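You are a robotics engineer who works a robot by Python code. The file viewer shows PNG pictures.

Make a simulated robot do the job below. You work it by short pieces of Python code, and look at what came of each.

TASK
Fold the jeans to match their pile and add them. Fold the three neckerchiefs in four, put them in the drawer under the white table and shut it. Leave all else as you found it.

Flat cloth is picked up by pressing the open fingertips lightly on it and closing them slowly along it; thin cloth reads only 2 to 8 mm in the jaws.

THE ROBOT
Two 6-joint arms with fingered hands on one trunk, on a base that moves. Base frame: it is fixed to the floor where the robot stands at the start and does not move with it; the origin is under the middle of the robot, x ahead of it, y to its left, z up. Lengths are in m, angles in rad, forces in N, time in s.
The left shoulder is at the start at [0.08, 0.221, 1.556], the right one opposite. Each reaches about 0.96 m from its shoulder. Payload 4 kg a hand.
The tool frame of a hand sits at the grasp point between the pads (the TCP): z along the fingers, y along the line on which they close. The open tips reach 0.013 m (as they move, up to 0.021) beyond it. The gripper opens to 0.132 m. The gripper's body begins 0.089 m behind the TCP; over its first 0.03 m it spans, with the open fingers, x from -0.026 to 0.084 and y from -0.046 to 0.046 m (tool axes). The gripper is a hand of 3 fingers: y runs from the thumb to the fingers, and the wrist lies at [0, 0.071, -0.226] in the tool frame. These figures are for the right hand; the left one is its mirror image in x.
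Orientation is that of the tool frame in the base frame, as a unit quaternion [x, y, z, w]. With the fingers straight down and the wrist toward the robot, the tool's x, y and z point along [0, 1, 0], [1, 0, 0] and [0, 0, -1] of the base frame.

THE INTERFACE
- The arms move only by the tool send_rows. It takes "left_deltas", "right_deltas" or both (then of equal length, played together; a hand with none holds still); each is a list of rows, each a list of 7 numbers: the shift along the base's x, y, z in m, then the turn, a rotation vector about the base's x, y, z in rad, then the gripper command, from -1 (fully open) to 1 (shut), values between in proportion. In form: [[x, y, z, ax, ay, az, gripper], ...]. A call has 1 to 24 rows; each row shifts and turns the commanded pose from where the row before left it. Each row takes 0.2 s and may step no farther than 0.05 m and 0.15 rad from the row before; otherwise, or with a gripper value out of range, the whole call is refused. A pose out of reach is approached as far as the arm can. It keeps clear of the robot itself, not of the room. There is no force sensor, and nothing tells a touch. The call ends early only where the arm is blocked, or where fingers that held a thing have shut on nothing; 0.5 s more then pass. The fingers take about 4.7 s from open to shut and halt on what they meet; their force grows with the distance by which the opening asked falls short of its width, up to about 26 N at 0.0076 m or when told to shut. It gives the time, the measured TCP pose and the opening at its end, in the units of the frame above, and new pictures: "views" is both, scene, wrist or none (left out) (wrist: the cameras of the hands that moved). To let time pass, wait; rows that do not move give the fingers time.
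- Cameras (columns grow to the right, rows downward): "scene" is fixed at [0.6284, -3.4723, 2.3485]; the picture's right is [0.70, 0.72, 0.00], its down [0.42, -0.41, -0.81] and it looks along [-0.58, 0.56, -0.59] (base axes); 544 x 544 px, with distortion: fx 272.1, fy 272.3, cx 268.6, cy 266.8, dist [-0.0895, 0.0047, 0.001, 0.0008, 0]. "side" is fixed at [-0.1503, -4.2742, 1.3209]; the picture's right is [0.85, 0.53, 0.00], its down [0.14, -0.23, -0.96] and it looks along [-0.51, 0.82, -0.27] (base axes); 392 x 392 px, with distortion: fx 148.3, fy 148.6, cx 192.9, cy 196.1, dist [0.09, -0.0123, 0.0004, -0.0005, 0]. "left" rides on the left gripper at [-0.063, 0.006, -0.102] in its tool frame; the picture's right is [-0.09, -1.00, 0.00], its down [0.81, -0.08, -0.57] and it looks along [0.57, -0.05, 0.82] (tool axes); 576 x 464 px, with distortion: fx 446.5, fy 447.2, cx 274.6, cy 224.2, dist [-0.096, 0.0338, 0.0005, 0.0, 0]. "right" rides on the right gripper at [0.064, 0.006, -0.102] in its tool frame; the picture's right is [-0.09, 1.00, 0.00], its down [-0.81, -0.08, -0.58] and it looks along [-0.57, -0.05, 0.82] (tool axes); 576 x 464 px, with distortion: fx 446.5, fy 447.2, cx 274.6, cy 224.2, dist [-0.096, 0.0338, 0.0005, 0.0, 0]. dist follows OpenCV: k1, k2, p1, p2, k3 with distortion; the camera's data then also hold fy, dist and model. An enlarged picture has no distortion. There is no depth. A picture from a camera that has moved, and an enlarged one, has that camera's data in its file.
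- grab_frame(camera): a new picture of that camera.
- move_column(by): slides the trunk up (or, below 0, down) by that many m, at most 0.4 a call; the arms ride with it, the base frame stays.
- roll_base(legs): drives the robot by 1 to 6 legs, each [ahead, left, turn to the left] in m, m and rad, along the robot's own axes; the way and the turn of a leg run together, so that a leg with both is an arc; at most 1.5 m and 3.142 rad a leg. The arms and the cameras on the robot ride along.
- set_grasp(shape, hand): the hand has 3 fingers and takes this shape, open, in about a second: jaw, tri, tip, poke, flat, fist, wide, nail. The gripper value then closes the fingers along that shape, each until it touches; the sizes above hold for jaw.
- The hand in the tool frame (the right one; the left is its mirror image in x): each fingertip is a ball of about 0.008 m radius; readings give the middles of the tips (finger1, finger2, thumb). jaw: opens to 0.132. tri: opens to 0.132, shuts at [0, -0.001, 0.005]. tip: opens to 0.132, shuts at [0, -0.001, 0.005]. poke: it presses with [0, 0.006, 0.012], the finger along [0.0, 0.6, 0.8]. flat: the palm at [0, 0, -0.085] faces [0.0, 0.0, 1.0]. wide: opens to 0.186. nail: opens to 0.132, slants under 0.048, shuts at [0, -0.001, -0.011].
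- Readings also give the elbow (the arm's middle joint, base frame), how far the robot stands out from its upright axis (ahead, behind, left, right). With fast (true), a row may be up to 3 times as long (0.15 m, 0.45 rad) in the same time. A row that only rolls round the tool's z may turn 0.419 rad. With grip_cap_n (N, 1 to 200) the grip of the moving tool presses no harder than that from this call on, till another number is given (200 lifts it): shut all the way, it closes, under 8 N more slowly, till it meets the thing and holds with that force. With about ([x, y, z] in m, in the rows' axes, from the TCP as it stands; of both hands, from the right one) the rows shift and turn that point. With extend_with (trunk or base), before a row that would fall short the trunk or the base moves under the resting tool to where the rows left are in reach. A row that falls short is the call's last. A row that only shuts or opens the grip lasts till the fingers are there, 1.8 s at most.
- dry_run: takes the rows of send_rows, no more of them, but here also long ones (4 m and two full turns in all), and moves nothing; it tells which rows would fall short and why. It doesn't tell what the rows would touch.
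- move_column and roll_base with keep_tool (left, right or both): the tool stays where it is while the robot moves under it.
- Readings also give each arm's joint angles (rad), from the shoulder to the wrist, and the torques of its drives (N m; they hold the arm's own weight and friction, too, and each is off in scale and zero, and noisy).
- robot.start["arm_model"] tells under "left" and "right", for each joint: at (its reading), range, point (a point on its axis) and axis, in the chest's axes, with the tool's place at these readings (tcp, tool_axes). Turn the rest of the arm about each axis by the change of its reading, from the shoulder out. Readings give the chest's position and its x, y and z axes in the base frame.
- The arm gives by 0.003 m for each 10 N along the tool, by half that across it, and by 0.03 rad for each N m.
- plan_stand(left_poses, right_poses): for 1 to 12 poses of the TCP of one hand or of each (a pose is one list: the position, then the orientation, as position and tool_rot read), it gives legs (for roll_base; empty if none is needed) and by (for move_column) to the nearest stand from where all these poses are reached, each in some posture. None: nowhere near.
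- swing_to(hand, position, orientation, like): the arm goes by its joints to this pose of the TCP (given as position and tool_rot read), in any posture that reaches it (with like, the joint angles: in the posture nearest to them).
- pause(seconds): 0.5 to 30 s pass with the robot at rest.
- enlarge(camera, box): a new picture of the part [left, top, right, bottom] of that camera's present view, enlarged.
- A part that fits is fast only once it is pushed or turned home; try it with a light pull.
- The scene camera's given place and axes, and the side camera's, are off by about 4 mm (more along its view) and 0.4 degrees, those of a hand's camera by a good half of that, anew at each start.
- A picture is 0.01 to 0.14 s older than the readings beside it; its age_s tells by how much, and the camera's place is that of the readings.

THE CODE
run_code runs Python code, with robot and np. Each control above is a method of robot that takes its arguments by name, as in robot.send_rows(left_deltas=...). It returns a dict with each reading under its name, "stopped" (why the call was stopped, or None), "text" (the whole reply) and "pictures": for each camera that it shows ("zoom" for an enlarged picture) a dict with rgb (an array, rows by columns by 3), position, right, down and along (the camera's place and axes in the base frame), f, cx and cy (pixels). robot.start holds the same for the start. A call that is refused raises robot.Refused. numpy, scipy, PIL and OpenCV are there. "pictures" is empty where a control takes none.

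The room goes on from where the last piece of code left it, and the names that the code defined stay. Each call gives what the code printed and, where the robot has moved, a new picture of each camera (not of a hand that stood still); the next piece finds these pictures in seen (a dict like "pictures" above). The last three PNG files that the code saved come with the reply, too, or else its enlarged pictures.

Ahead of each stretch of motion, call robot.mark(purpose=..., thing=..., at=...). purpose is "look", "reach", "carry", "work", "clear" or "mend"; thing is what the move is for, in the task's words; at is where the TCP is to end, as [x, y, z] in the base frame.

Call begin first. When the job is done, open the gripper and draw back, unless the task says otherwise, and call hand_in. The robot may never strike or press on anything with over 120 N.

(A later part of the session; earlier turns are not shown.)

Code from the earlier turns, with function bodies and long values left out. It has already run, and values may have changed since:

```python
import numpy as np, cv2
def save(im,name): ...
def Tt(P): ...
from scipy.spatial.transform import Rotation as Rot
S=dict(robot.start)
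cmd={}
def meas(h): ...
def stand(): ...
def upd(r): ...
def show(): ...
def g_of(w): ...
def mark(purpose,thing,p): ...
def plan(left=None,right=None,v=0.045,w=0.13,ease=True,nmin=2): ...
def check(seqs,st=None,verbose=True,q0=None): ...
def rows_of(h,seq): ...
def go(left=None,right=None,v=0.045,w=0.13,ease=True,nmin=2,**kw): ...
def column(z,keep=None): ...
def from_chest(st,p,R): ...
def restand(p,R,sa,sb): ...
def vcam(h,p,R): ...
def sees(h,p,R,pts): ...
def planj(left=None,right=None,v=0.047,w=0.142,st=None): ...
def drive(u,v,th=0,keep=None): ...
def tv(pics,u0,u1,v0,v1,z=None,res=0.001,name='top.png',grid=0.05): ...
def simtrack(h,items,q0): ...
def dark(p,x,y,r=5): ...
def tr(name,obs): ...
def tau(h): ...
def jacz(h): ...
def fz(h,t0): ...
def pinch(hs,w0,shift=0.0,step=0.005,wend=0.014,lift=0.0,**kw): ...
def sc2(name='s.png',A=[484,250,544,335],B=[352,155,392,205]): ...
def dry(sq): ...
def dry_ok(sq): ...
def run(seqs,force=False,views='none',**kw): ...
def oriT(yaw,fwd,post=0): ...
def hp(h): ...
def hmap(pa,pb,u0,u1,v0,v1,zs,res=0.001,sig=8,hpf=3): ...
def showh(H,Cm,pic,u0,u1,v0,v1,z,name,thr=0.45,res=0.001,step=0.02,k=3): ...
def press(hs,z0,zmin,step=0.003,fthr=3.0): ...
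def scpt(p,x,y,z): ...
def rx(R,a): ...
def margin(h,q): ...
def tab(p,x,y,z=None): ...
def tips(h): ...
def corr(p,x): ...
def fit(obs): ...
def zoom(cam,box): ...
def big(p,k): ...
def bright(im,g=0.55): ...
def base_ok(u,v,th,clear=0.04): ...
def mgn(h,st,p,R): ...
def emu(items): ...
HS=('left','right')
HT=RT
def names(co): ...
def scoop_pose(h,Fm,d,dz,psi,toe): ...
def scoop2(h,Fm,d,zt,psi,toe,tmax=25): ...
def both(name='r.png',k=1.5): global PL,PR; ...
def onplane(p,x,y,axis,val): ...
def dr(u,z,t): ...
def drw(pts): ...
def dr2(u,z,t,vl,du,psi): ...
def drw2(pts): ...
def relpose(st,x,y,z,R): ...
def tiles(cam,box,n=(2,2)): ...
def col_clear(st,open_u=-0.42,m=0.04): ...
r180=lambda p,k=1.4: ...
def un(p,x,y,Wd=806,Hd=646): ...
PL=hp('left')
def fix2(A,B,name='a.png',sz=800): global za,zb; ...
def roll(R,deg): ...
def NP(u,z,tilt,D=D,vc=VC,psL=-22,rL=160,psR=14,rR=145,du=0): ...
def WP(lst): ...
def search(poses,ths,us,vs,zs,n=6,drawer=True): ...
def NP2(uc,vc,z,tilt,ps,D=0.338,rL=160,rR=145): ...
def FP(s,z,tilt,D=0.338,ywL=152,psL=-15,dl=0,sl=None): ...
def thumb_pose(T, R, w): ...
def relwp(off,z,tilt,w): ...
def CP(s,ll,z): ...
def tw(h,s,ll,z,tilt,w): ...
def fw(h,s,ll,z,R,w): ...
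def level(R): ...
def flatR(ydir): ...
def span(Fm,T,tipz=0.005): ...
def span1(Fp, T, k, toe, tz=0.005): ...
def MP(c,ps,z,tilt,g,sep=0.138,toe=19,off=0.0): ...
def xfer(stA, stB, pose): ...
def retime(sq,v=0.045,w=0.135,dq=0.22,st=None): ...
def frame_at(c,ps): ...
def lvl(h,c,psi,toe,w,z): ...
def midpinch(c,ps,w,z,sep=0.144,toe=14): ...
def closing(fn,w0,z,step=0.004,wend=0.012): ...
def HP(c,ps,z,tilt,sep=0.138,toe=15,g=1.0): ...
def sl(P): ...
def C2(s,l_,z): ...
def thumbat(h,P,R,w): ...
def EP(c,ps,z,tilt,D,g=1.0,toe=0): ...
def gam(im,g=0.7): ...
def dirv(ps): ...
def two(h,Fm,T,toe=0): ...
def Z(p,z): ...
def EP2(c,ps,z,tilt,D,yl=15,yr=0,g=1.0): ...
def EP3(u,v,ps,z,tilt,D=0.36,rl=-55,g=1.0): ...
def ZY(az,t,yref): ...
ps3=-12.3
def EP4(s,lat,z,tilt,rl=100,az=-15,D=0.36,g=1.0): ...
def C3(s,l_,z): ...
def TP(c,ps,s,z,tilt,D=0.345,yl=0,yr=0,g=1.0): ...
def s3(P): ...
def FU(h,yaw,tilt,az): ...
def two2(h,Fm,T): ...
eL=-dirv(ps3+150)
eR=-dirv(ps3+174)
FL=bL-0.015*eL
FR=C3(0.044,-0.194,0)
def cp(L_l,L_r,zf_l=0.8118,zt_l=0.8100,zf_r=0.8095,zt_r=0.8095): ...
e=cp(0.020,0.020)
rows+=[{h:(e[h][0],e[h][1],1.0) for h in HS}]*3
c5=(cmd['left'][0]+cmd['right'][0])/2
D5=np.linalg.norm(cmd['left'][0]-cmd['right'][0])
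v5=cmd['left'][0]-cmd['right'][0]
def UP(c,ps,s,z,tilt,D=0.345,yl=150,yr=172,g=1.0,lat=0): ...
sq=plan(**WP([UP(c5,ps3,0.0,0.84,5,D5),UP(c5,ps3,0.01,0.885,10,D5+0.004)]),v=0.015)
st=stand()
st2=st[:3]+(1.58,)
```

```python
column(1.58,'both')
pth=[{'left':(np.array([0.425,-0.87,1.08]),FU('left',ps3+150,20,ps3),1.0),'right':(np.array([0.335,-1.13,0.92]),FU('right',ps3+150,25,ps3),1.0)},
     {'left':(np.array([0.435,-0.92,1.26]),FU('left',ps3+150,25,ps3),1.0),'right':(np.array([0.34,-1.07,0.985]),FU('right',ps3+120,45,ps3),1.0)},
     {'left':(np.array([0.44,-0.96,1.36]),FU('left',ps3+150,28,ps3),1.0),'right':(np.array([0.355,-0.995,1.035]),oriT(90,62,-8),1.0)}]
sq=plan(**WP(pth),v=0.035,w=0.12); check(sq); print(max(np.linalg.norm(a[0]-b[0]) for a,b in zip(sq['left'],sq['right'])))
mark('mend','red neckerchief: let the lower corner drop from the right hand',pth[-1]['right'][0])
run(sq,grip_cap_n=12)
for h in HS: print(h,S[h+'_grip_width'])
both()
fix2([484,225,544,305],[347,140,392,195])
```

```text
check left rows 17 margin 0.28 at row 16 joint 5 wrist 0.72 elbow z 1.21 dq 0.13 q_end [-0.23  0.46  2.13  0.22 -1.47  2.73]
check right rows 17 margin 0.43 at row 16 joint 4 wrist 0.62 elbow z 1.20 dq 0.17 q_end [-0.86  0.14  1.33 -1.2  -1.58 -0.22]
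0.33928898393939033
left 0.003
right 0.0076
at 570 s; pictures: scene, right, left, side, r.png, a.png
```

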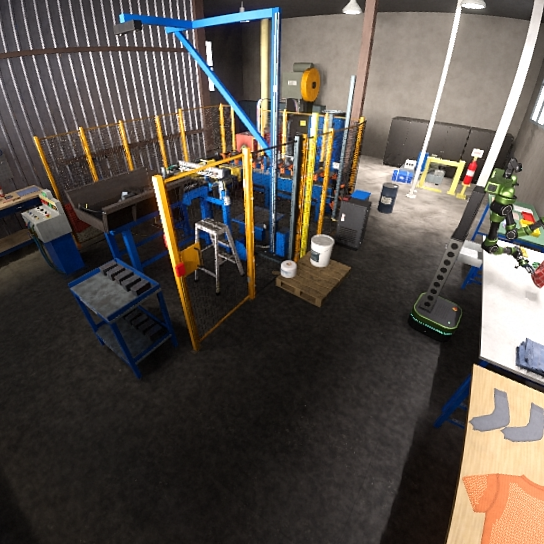

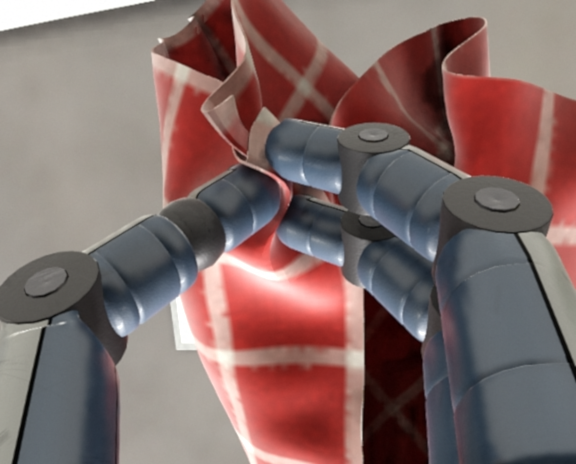

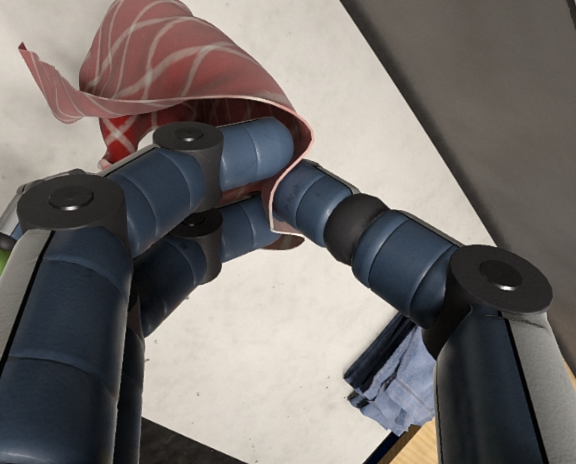

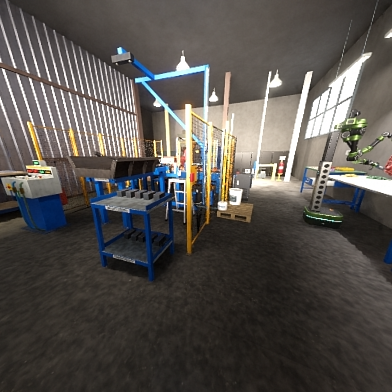

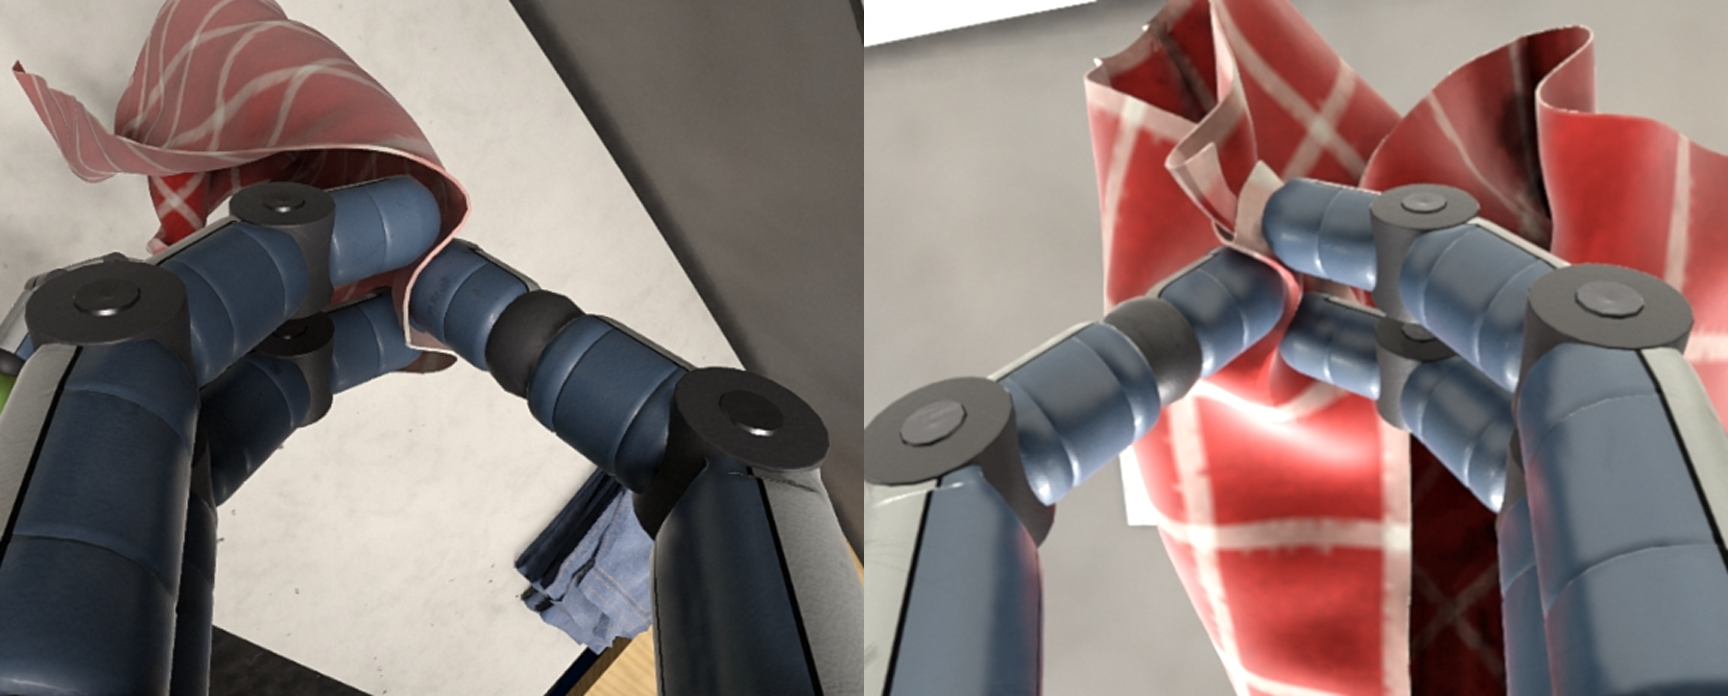

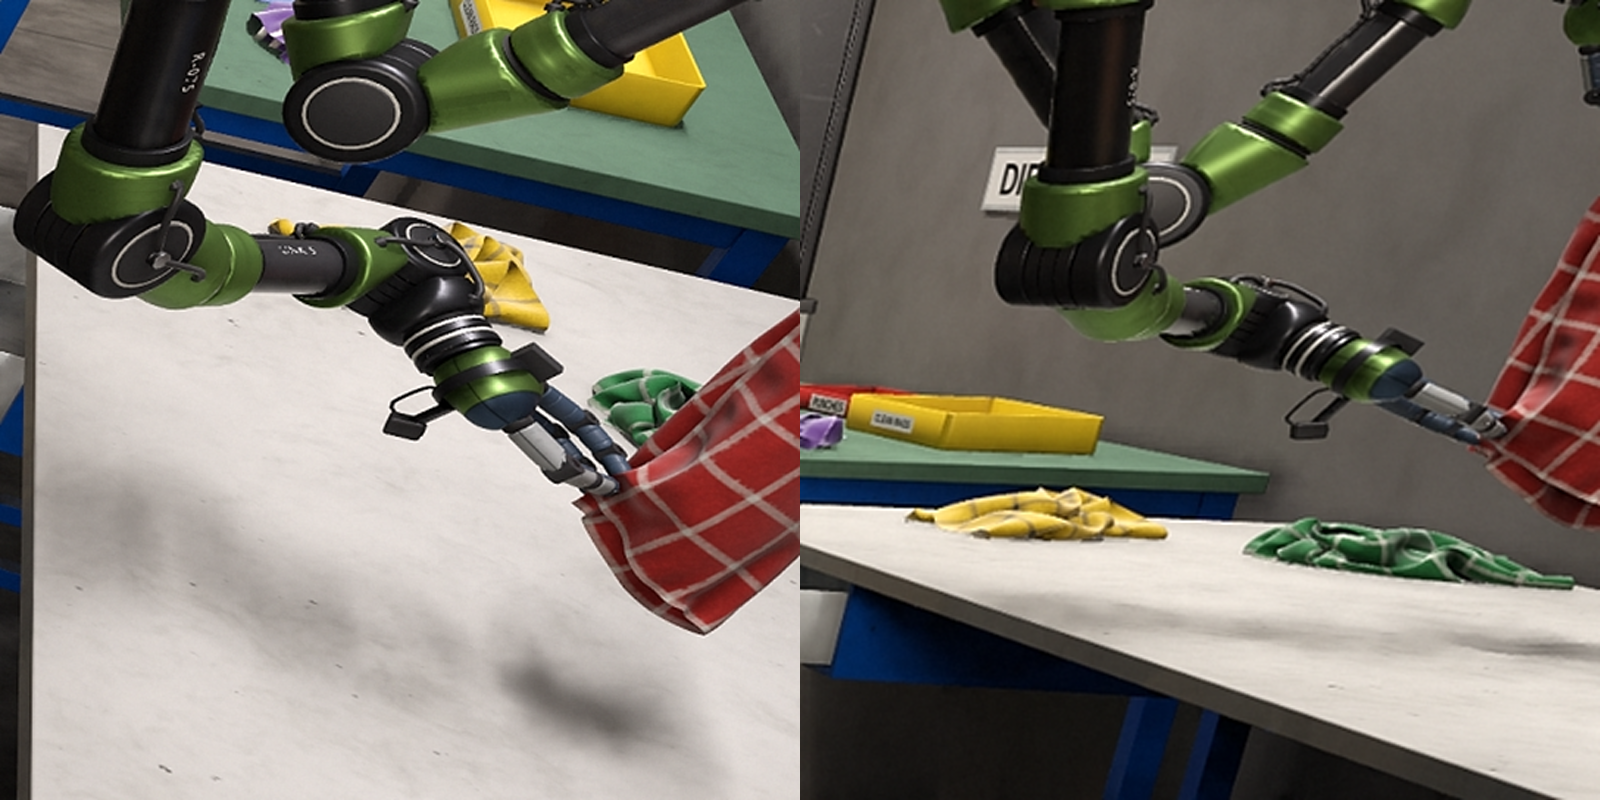

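```python
p,R=cmd['right']
run({'right':[(p,R,g_of(0.04))]*2},grip_cap_n=12)
upd(robot.pause(seconds=1.0))
both()
fix2([484,245,544,315],[352,145,392,195])
```

```text
at 575 s; pictures: scene, right, side, r.png, a.png
```

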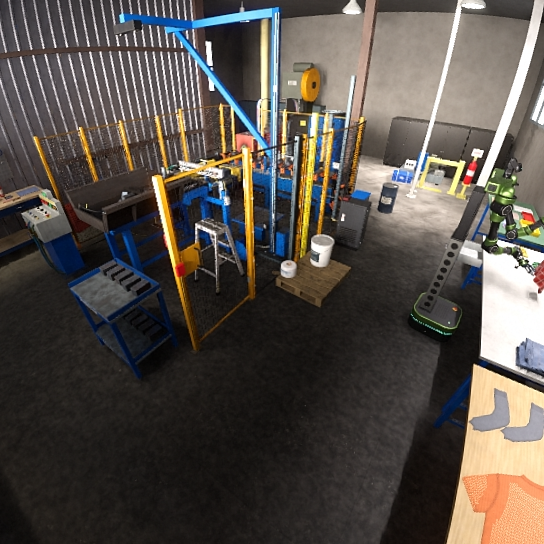

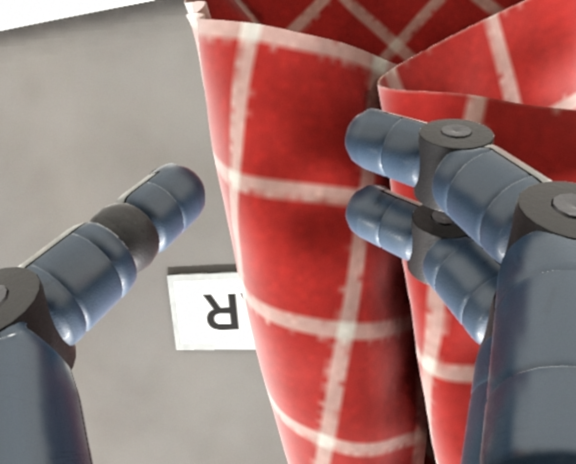

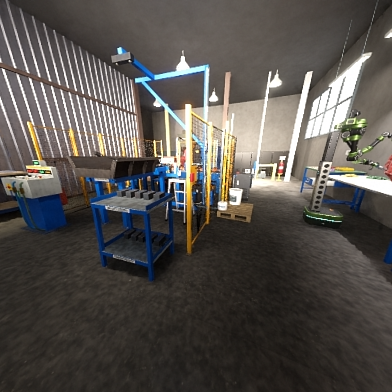

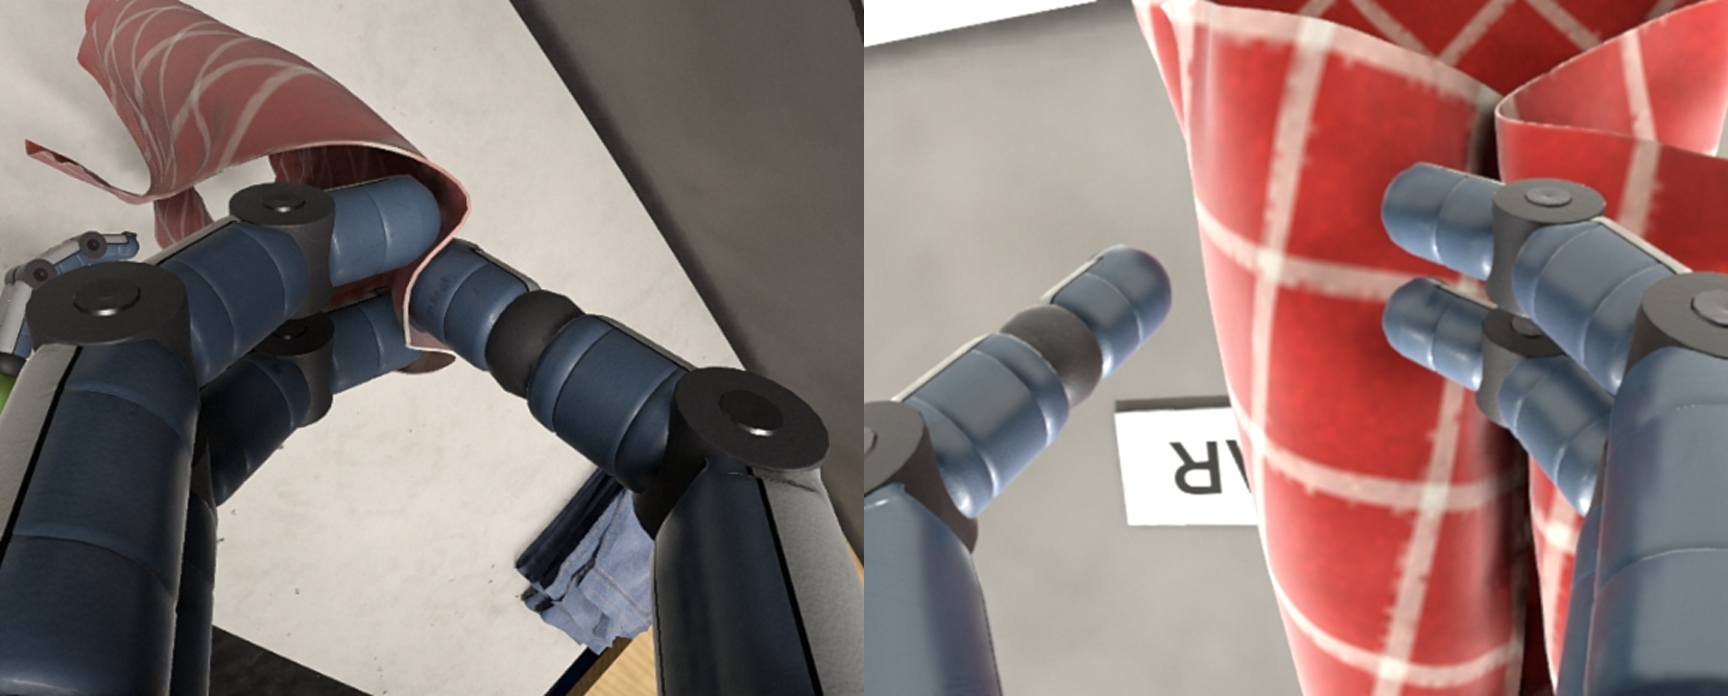

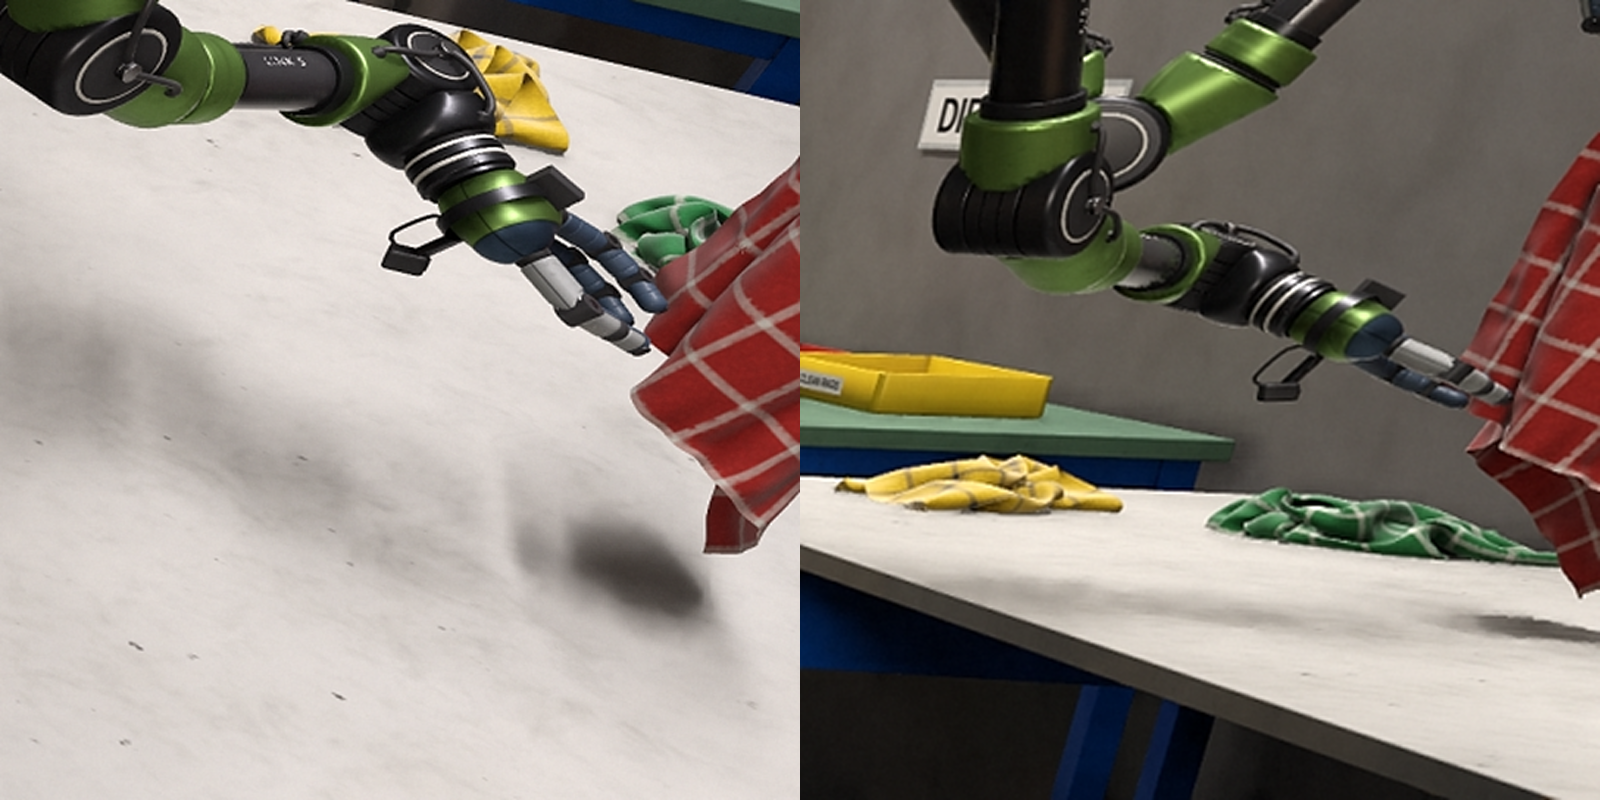

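```python
z2=zoom('scene',[526,270,544,292]); z2=big(z2,800/z2['rgb'].shape[0])
z3=zoom('side',[380,164,392,180]); z3=big(z3,800/z3['rgb'].shape[0])
z1=zoom('right',[140,0,420,200]); z1=big(z1,800/z1['rgb'].shape[0])
save(np.hstack([gam(z2['rgb']),gam(z3['rgb'])]),'z2.png'); save(z1['rgb'],'z1.png')
print(z1['rgb'].shape,z2['rgb'].shape,z3['rgb'].shape,meas('right')[0])
```

```text
(800, 1000, 3) (800, 800, 3) (800, 800, 3) [ 0.35540914 -0.99440647  1.0352    ]
at 575 s; pictures: z2.png, z1.png
```

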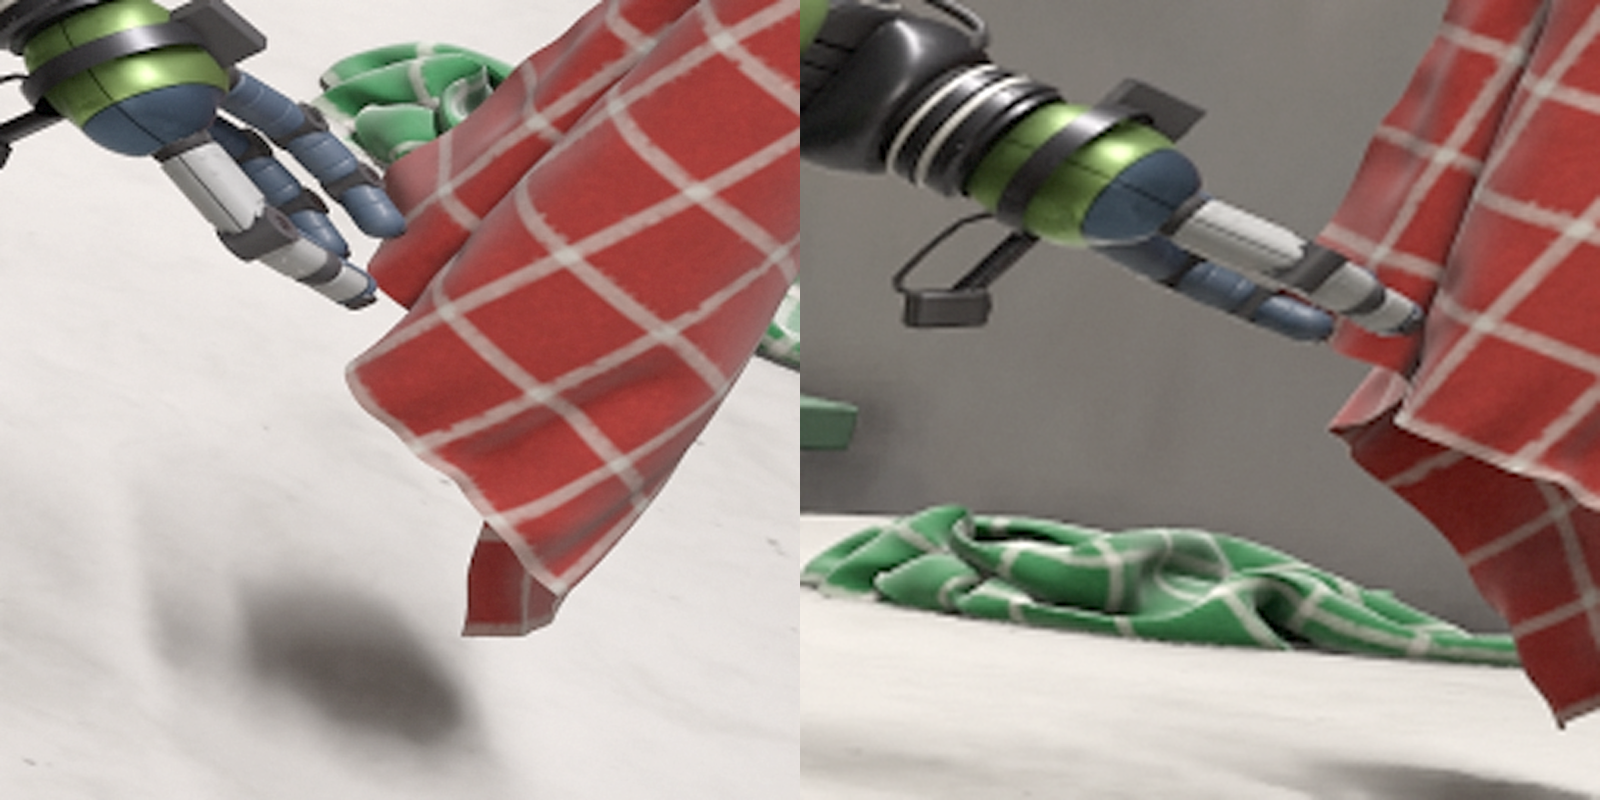

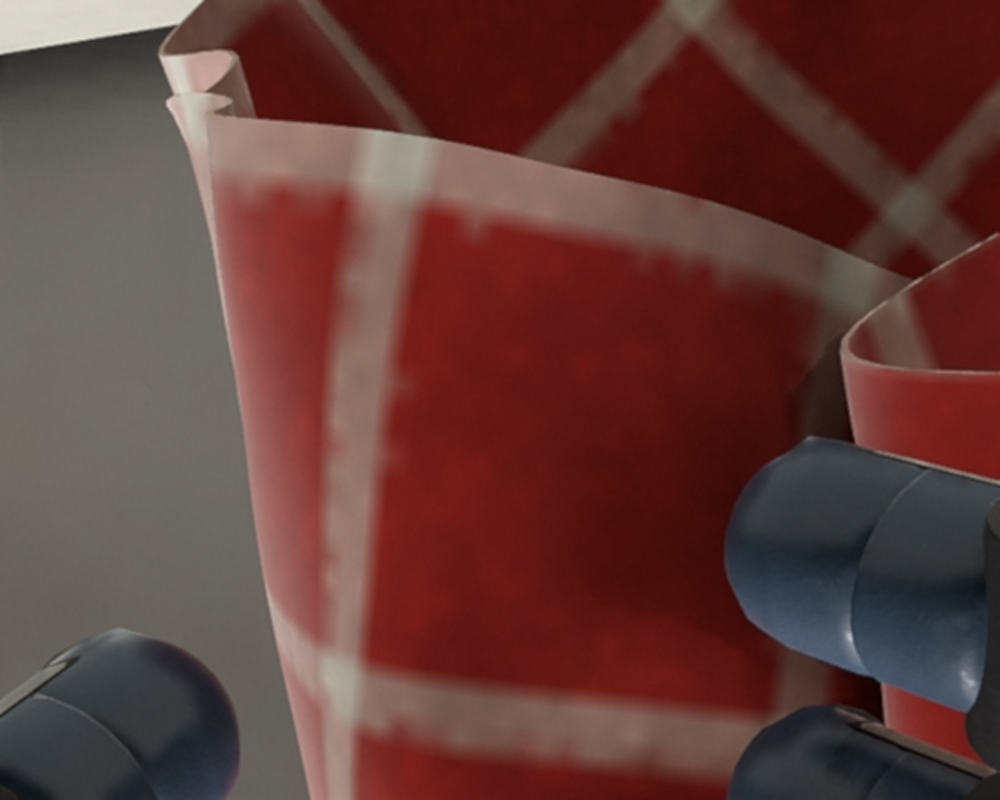

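```python
zl=zoom('left',[0,40,220,220]); zl=big(zl,800/zl['rgb'].shape[0]); 
zr=zoom('right',[376,0,576,200]); zr=big(zr,800/zr['rgb'].shape[0])
save(np.hstack([gam(zl['rgb']),gam(zr['rgb'])]),'z1.png')
X=tr('corner',[(PL,26/1.5,141/1.5),(z2,385,168),(z3,520,240)])
X=tr('corner',[(PL,26/1.5,141/1.5),(z2,385,168)])
for z in (1.0,1.02,1.04): print(tab(PL,26/1.5,141/1.5,z).round(3), tab(PL,150/1.5,195/1.5,z).round(3))
```

```text
corner [ 0.3831 -0.8963  1.0505] [0.0047, 0.011, 0.0109]
corner [ 0.3808 -0.891   1.0377] [0.0008, 0.0008]
[ 0.377 -0.891  1.   ] [ 0.401 -0.965  1.   ]
[ 0.379 -0.891  1.02 ] [ 0.402 -0.962  1.02 ]
[ 0.382 -0.891  1.04 ] [ 0.403 -0.959  1.04 ]
at 575 s; pictures: z1.png
```

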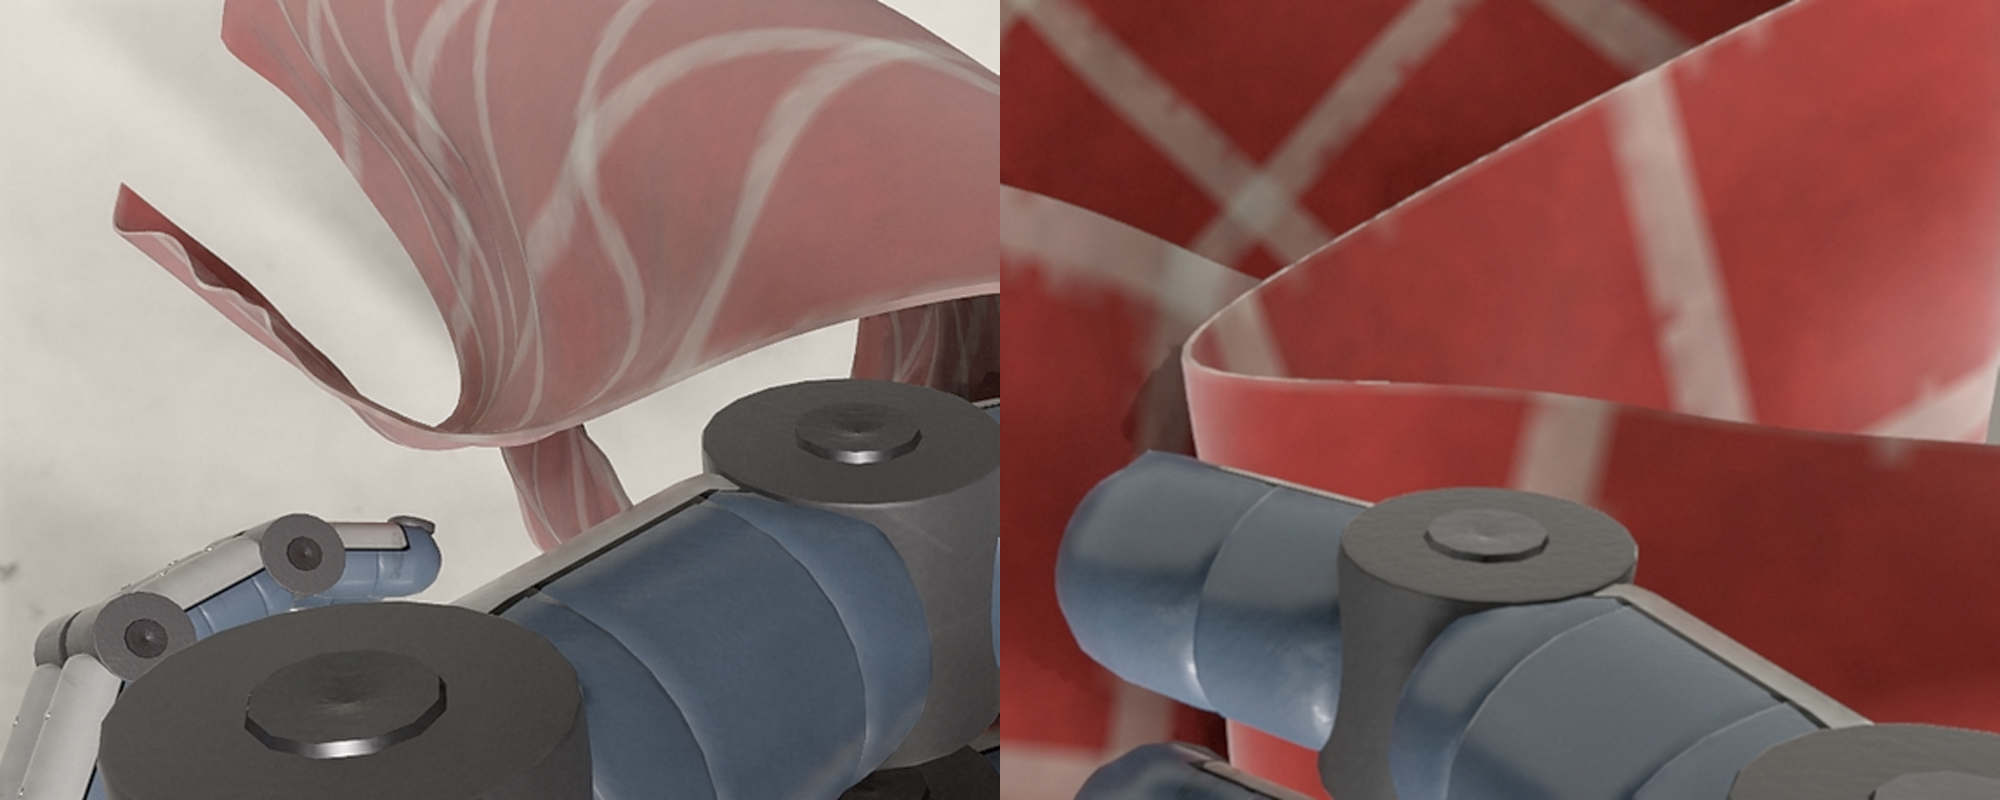

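```python
st=stand(); P=np.array([0.385,-0.905,1.01])
for az in (-20,-35,-50,-65):
    for t in (60,80):
        out=[]
        for yw in (90,-90):
            m=mgn('right',st,P,oriT(yw,t,az)); out.append((yw,round(m[0],2),None if m[1] is None else m[1].round(1).tolist()))
        print(az,t,out)
pl=cmd['left'][0]
for yw in (150,165,180,195):
    for az in (-12,10,30):
        m=mgn('left',st,pl,FU('left',ps3+yw,28,az)); print('L',yw,az,round(m[0],2),None if m[1] is None else m[1].round(1).tolist())
```

```text
-20 60 [(90, np.float64(0.05), [-1.0, 0.7, 0.4, -1.0, -1.7, 0.2]), (-90, np.float64(0.2), [-0.8, 0.2, 1.3, -0.8, -0.4, 2.8])]
-20 80 [(90, -9, None), (-90, np.float64(0.6), [-0.9, 0.2, 0.9, 1.0, 0.5, 0.8])]
-35 60 [(90, -9, None), (-90, np.float64(0.01), [-0.9, 0.3, 1.1, -1.2, -0.6, -3.0])]
-35 80 [(90, -9, None), (-90, np.float64(0.29), [-1.0, 0.4, 0.6, 1.2, 0.8, 0.7])]
-50 60 [(90, -9, None), (-90, np.float64(0.29), [-1.0, 0.5, 0.8, -1.3, -0.9, -2.7])]
-50 80 [(90, -9, None), (-90, -9, None)]
-65 60 [(90, -9, None), (-90, -9, None)]
-65 80 [(90, -9, None), (-90, -9, None)]
L 150 -12 0.28 [-0.2, 0.5, 2.1, 0.2, -1.5, 2.7]
L 150 10 0.34 [-0.3, 0.5, 2.1, 0.0, -1.6, 2.7]
L 150 30 0.36 [-0.4, 0.6, 2.0, -0.1, -1.6, 2.6]
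L 165 -12 0.01 [-0.3, 0.4, 2.1, 0.0, -1.4, 3.0]
L 165 10 0.11 [-0.4, 0.5, 2.1, -0.2, -1.5, 2.9]
L 165 30 0.17 [-0.4, 0.5, 2.0, -0.3, -1.6, 2.8]
L 180 -12 -0.01 [-0.3, 0.4, 2.1, -0.2, -1.4, -3.0]
L 180 10 -0.13 [-0.4, 0.5, 2.1, -0.4, -1.5, -3.1]
L 180 30 -0.06 [-0.4, 0.5, 2.0, -0.5, -1.5, 3.1]
L 195 -12 0.27 [-0.4, 0.5, 2.1, -0.5, -1.5, -2.7]
L 195 10 0.14 [-0.4, 0.5, 2.1, -0.6, -1.5, -2.9]
L 195 30 0.03 [-0.5, 0.5, 2.0, -0.7, -1.5, -3.0]
at 575 s; pictures: none, as the robot has not moved
```

```python
pl,Rl0=cmd['left']; res=[]
Rz=lambda a: Rot.from_euler('z',a,degrees=True).as_matrix()
for u in (0.28,0.34,0.40):
  for v in (-1.12,-1.04,-0.96,-0.88):
    for dl in (0,10,20,30):
      for z in (1.36,):
        p=np.array([u,v,z]); R=Rz(dl)@Rl0; ml,ql=mgn('left',st,p,R)
        if ml<0.03 or ql[5]<0: continue
        P=Z(p+Rz(dl)@np.array([-0.055,0.055,0]),z-0.35)
        for mis in (10,25):
            az=106+dl-180+mis; mr,qr=mgn('right',st,P,oriT(90,68,az))
            if mr>0: res.append((round(min(ml,mr),2),u,v,dl,mis,az,round(ml,2),round(mr,2)))
res.sort(reverse=True); 
for r in res[:12]: print(r)
```

```text
(np.float64(0.03), 0.4, -1.04, 10, 25, -39, np.float64(0.03), np.float64(0.06))
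(np.float64(0.02), 0.4, -1.12, 0, 25, -49, np.float64(0.08), np.float64(0.02))
at 575 s; pictures: none, as the robot has not moved
```

```python
Rg=oriT(-90,66,-50); K=np.array([0.381,-0.891,1.038])
pre=K-0.055*Rg[:,2]+np.array([0,0,0.0])
print(pre,mgn('right',st,pre,Rg),mgn('right',st,K+[0.005,-0.016,0.01],Rg))
pth=[(np.array([0.30,-0.985,1.05]),oriT(110,55,-10),g_of(0.035)),(np.array([0.29,-0.92,1.055]),oriT(180,50,-25),g_of(0.03)),(np.array([0.315,-0.87,1.06]),oriT(-130,58,-42),g_of(0.03)),(pre,Rg,g_of(0.03))]
sq=plan(right=pth,v=0.04,w=0.14); check(sq)
print(robot.dry_run(right_deltas=rows_of('right',sq['right'][:24]))['text'][:500])
```

```text
[ 0.34870314 -0.8525101   1.06037052] (np.float64(0.23120639442334046), array([-1.09046983,  0.50674003,  0.82652881, -1.33705859, -1.0350343 ,
       -2.77076361])) (np.float64(0.20044634913689308), array([-0.97082325,  0.4474368 ,  0.88503822, -1.34808345, -0.92159071,
       -2.80152365]))
check right rows 22 margin 0.23 at row 21 joint 5 wrist 1.04 elbow z 1.21 dq 0.15 q_end [-1.09  0.51  0.83 -1.34 -1.04 -2.77]
right hand would fall short: row 19, 20, 21, 22 (row 19: the arm would meet the other arm; short by 0.006 m and 0.105 rad; the last pose is in reach with the trunk moved by -0.55 m; with extend_with the robot looks for a place from which the rows are in reach)
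right fingertips at the last pose, as now bent (base frame): [[0.989, -0.483, 1.069], [0.982, -0.477, 1.047], [1.02, -0.435, 1.059]]
at 575 s; pictures: scene, side
```

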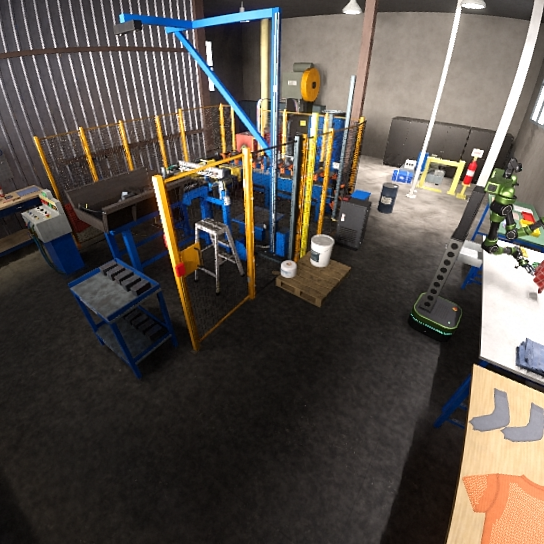

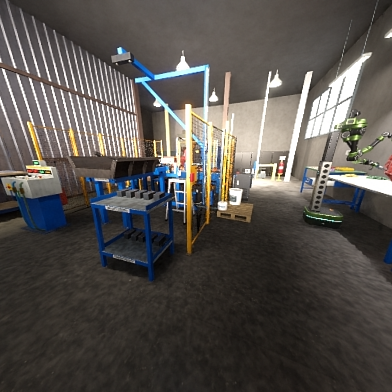

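```python
print(Tt(np.array(S['left_elbow'])),pre+Rg@[0,0.071,-0.226])
def trial(dv,du,dl,az,t,back=0.045):
    p=pl+[du,dv,0]; R=Rz(dl)@Rl0; K2=Z(p+Rz(dl)@(K-pl),K[2]); Rg=oriT(-90,t,az); pre=K2-back*Rg[:,2]
    pr=[(np.array([0.29,-0.985+dv*0.3,1.05]),oriT(110,55,-10),g_of(0.035)),(np.array([0.28+du,-0.92+dv,1.055]),oriT(180,50,-22),g_of(0.03)),(pre+[-0.02,-0.01,0],oriT(-130,t-6,az+6),g_of(0.03)),(pre,Rg,g_of(0.03))]
    plh=[(pl+np.array([du,dv,0])*f,Rz(dl*f)@Rl0,1.0) for f in (0.1,0.6,1,1)]
    sq=plan(left=plh,right=pr,v=0.04,w=0.145); r=check(sq,verbose=False)
    t_=robot.dry_run(**{h+'_deltas':rows_of(h,sq[h][:24]) for h in HS})['text']
    print(dv,du,dl,az,t,len(sq['left']),[round(r[h][0],2) for h in HS],t_[:110].replace('\n',' '))
    return sq,K2,Rg
for a in [(0,0,8,-38,66),(-0.04,0,8,-42,66),(-0.04,0.02,8,-45,72),(-0.08,0.02,5,-48,70)]: trial(*a)
```

```text
[ 0.09748607 -0.81288958  1.261     ] [ 0.16160323 -0.73998951  1.152293  ]
0 0 8 -38 66 22 [np.float64(0.17), np.float64(0.02)] every row is in reach left fingertips at the last pose, as now bent (base frame): [[1.111, -0.528, 1.358], [1.
-0.04 0 8 -42 66 22 [np.float64(0.13), np.float64(0.01)] every row is in reach left fingertips at the last pose, as now bent (base frame): [[1.119, -0.567, 1.358], [1.
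-0.04 0.02 8 -45 72 22 [np.float64(0.14), np.float64(0.18)] every row is in reach left fingertips at the last pose, as now bent (base frame): [[1.139, -0.564, 1.358], [1.
-0.08 0.02 5 -48 70 22 [np.float64(0.14), np.float64(0.11)] every row is in reach left fingertips at the last pose, as now bent (base frame): [[1.148, -0.603, 1.358], [1.
at 575 s; pictures: scene, side
```

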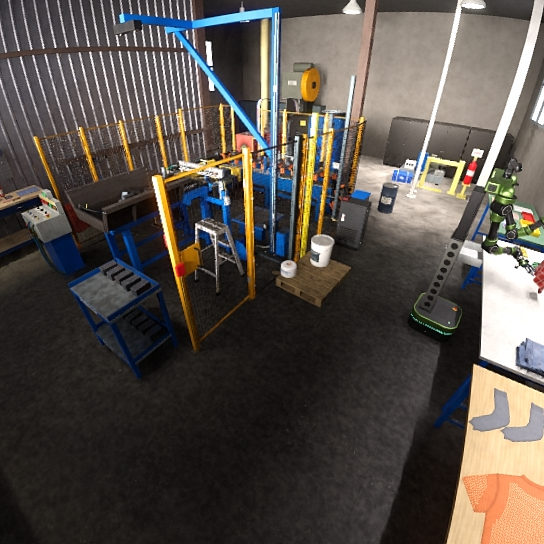

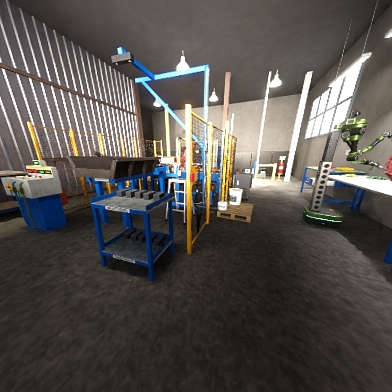

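```python
tgL=(np.array([0.47,-0.96,1.385]),HT('left',-20,88,0),1.0)
print(mgn('left',st,*tgL[:2]))
midL=(np.array([0.455,-0.96,1.375]),roll(HT('left',-20,66,0),80),1.0); print(mgn('left',st,*midL[:2]))
tgR=(np.array([0.27,-1.03,1.05]),oriT(90,58,10),g_of(0.03)); print(mgn('right',st,*tgR[:2]))
sq=plan(left=[midL,tgL],right=[(np.array([0.28,-1.02,1.05]),oriT(90,60,4),g_of(0.03)),tgR],v=0.04,w=0.14); check(sq)
mark('reach','red neckerchief: turn it to bring a free corner to the right hand',tgL[0])
run(sq,grip_cap_n=12)
upd(robot.pause(seconds=1.0))
both()
fix2([494,245,544,315],[357,145,392,195])
```

```text
(np.float64(0.37175358599738173), array([-0.2457894 ,  0.25178456,  2.19387641, -0.02863151, -1.61026351,
        0.02543503]))
(np.float64(0.39323073967667765), array([-0.07870499,  0.30298824,  2.17239926,  0.79197723, -1.5460148 ,
        1.22258374]))
(np.float64(0.2544610443721451), array([-0.83590896, -0.24553896,  1.82098188, -1.13586809, -1.32557568,
       -0.5002772 ]))
check left rows 22 margin 0.29 at row 16 joint 4 wrist 1.41 elbow z 1.22 dq 0.15 q_end [-0.25  0.25  2.19 -0.03 -1.61  0.03]
check right rows 22 margin 0.25 at row 21 joint 1 wrist 1.33 elbow z 1.20 dq 0.06 q_end [-0.84 -0.25  1.82 -1.14 -1.33 -0.5 ]
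at 585 s; pictures: scene, right, left, side, r.png, a.png
```

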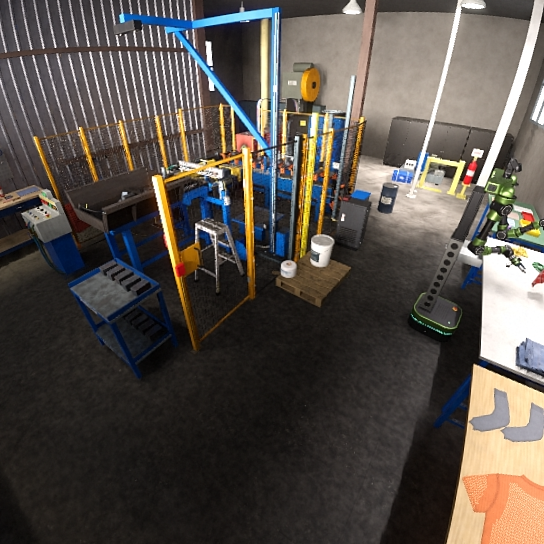

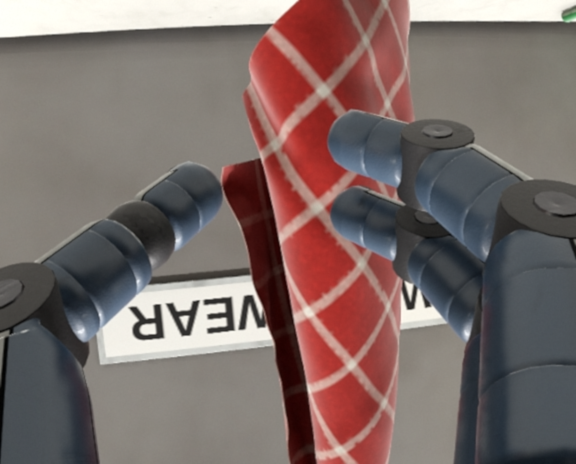

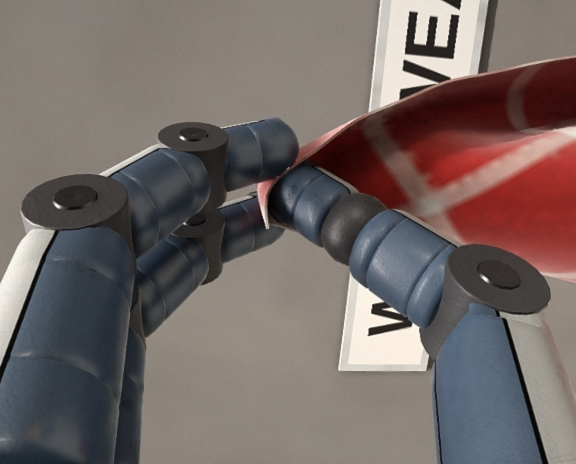

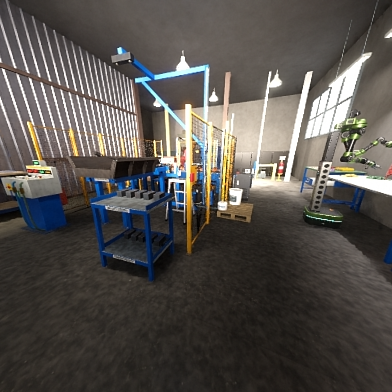

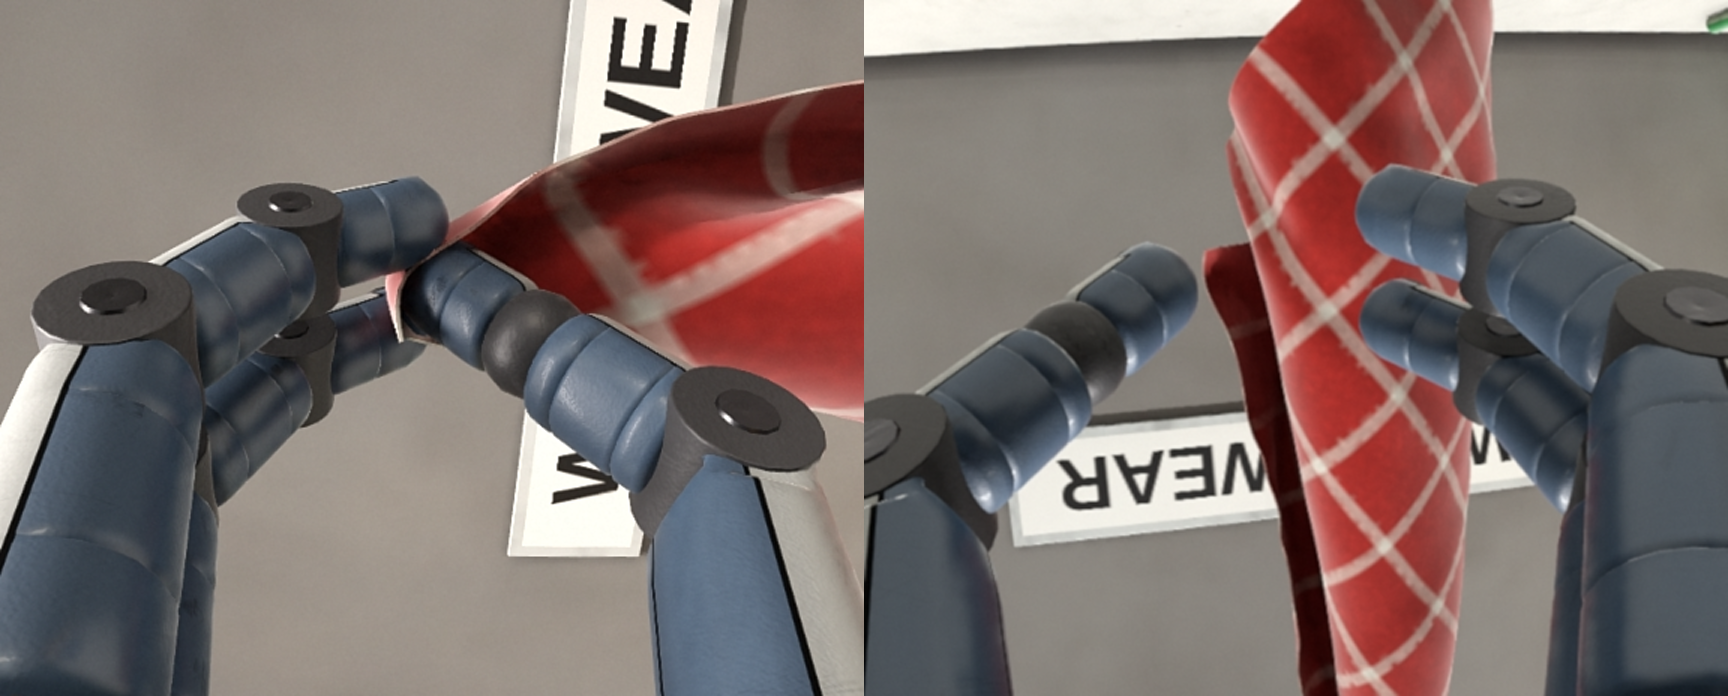

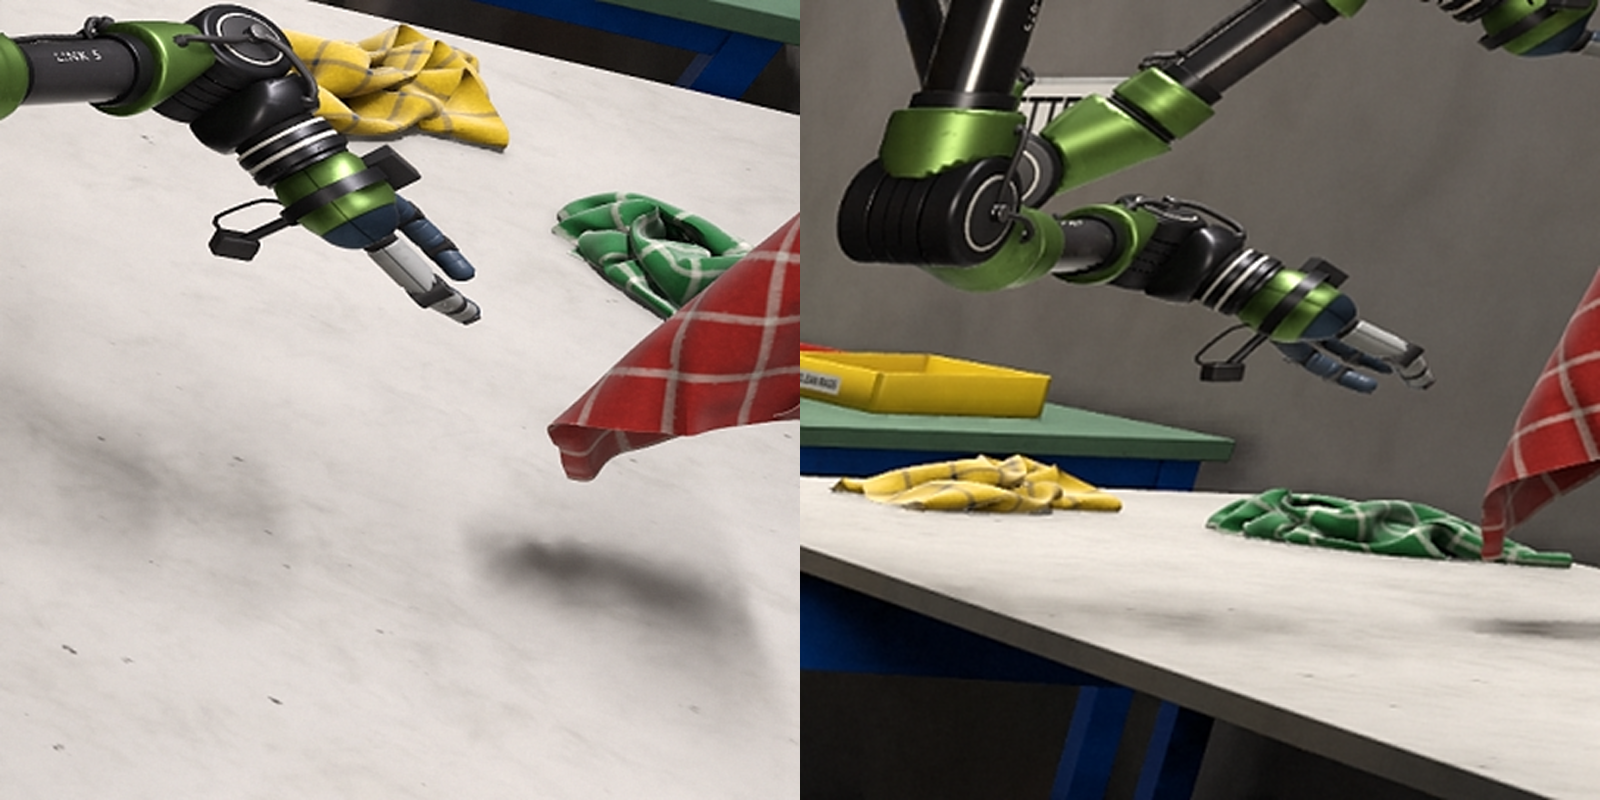

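```python
for t in (40,55,70):
    for yw in (-80,-100): print(t,yw,mgn('left',st,np.array([0.46,-0.93,1.385]),oriT(yw,t,-15)))
```

```text
40 -80 (np.float64(-0.014002043277080656), array([-0.36258923,  0.61320346,  1.97675141, -0.91195671, -2.02113204,
       -1.56029613]))
40 -100 (np.float64(0.2052243939548799), array([-0.37297511,  0.54886068,  2.03903284, -0.89151459, -1.80190561,
       -1.8142255 ]))
55 -80 (np.float64(0.19334945673274162), array([-0.38707261,  0.4546576 ,  2.10863106, -0.89793383, -1.81378054,
       -1.35462249]))
55 -100 (np.float64(0.4219691816407809), array([-0.39634595,  0.38673185,  2.14366082, -0.92338295, -1.57497972,
       -1.59627447]))
70 -80 (np.float64(0.39426087538687815), array([-0.40762851,  0.29297643,  2.17136912, -0.92786541, -1.56150665,
       -1.1044187 ]))
70 -100 (np.float64(0.390800012638143), array([-0.41404818,  0.23080348,  2.17482999, -1.01934586, -1.32257189,
       -1.31098919]))
at 585 s; pictures: none, as the robot has not moved
```

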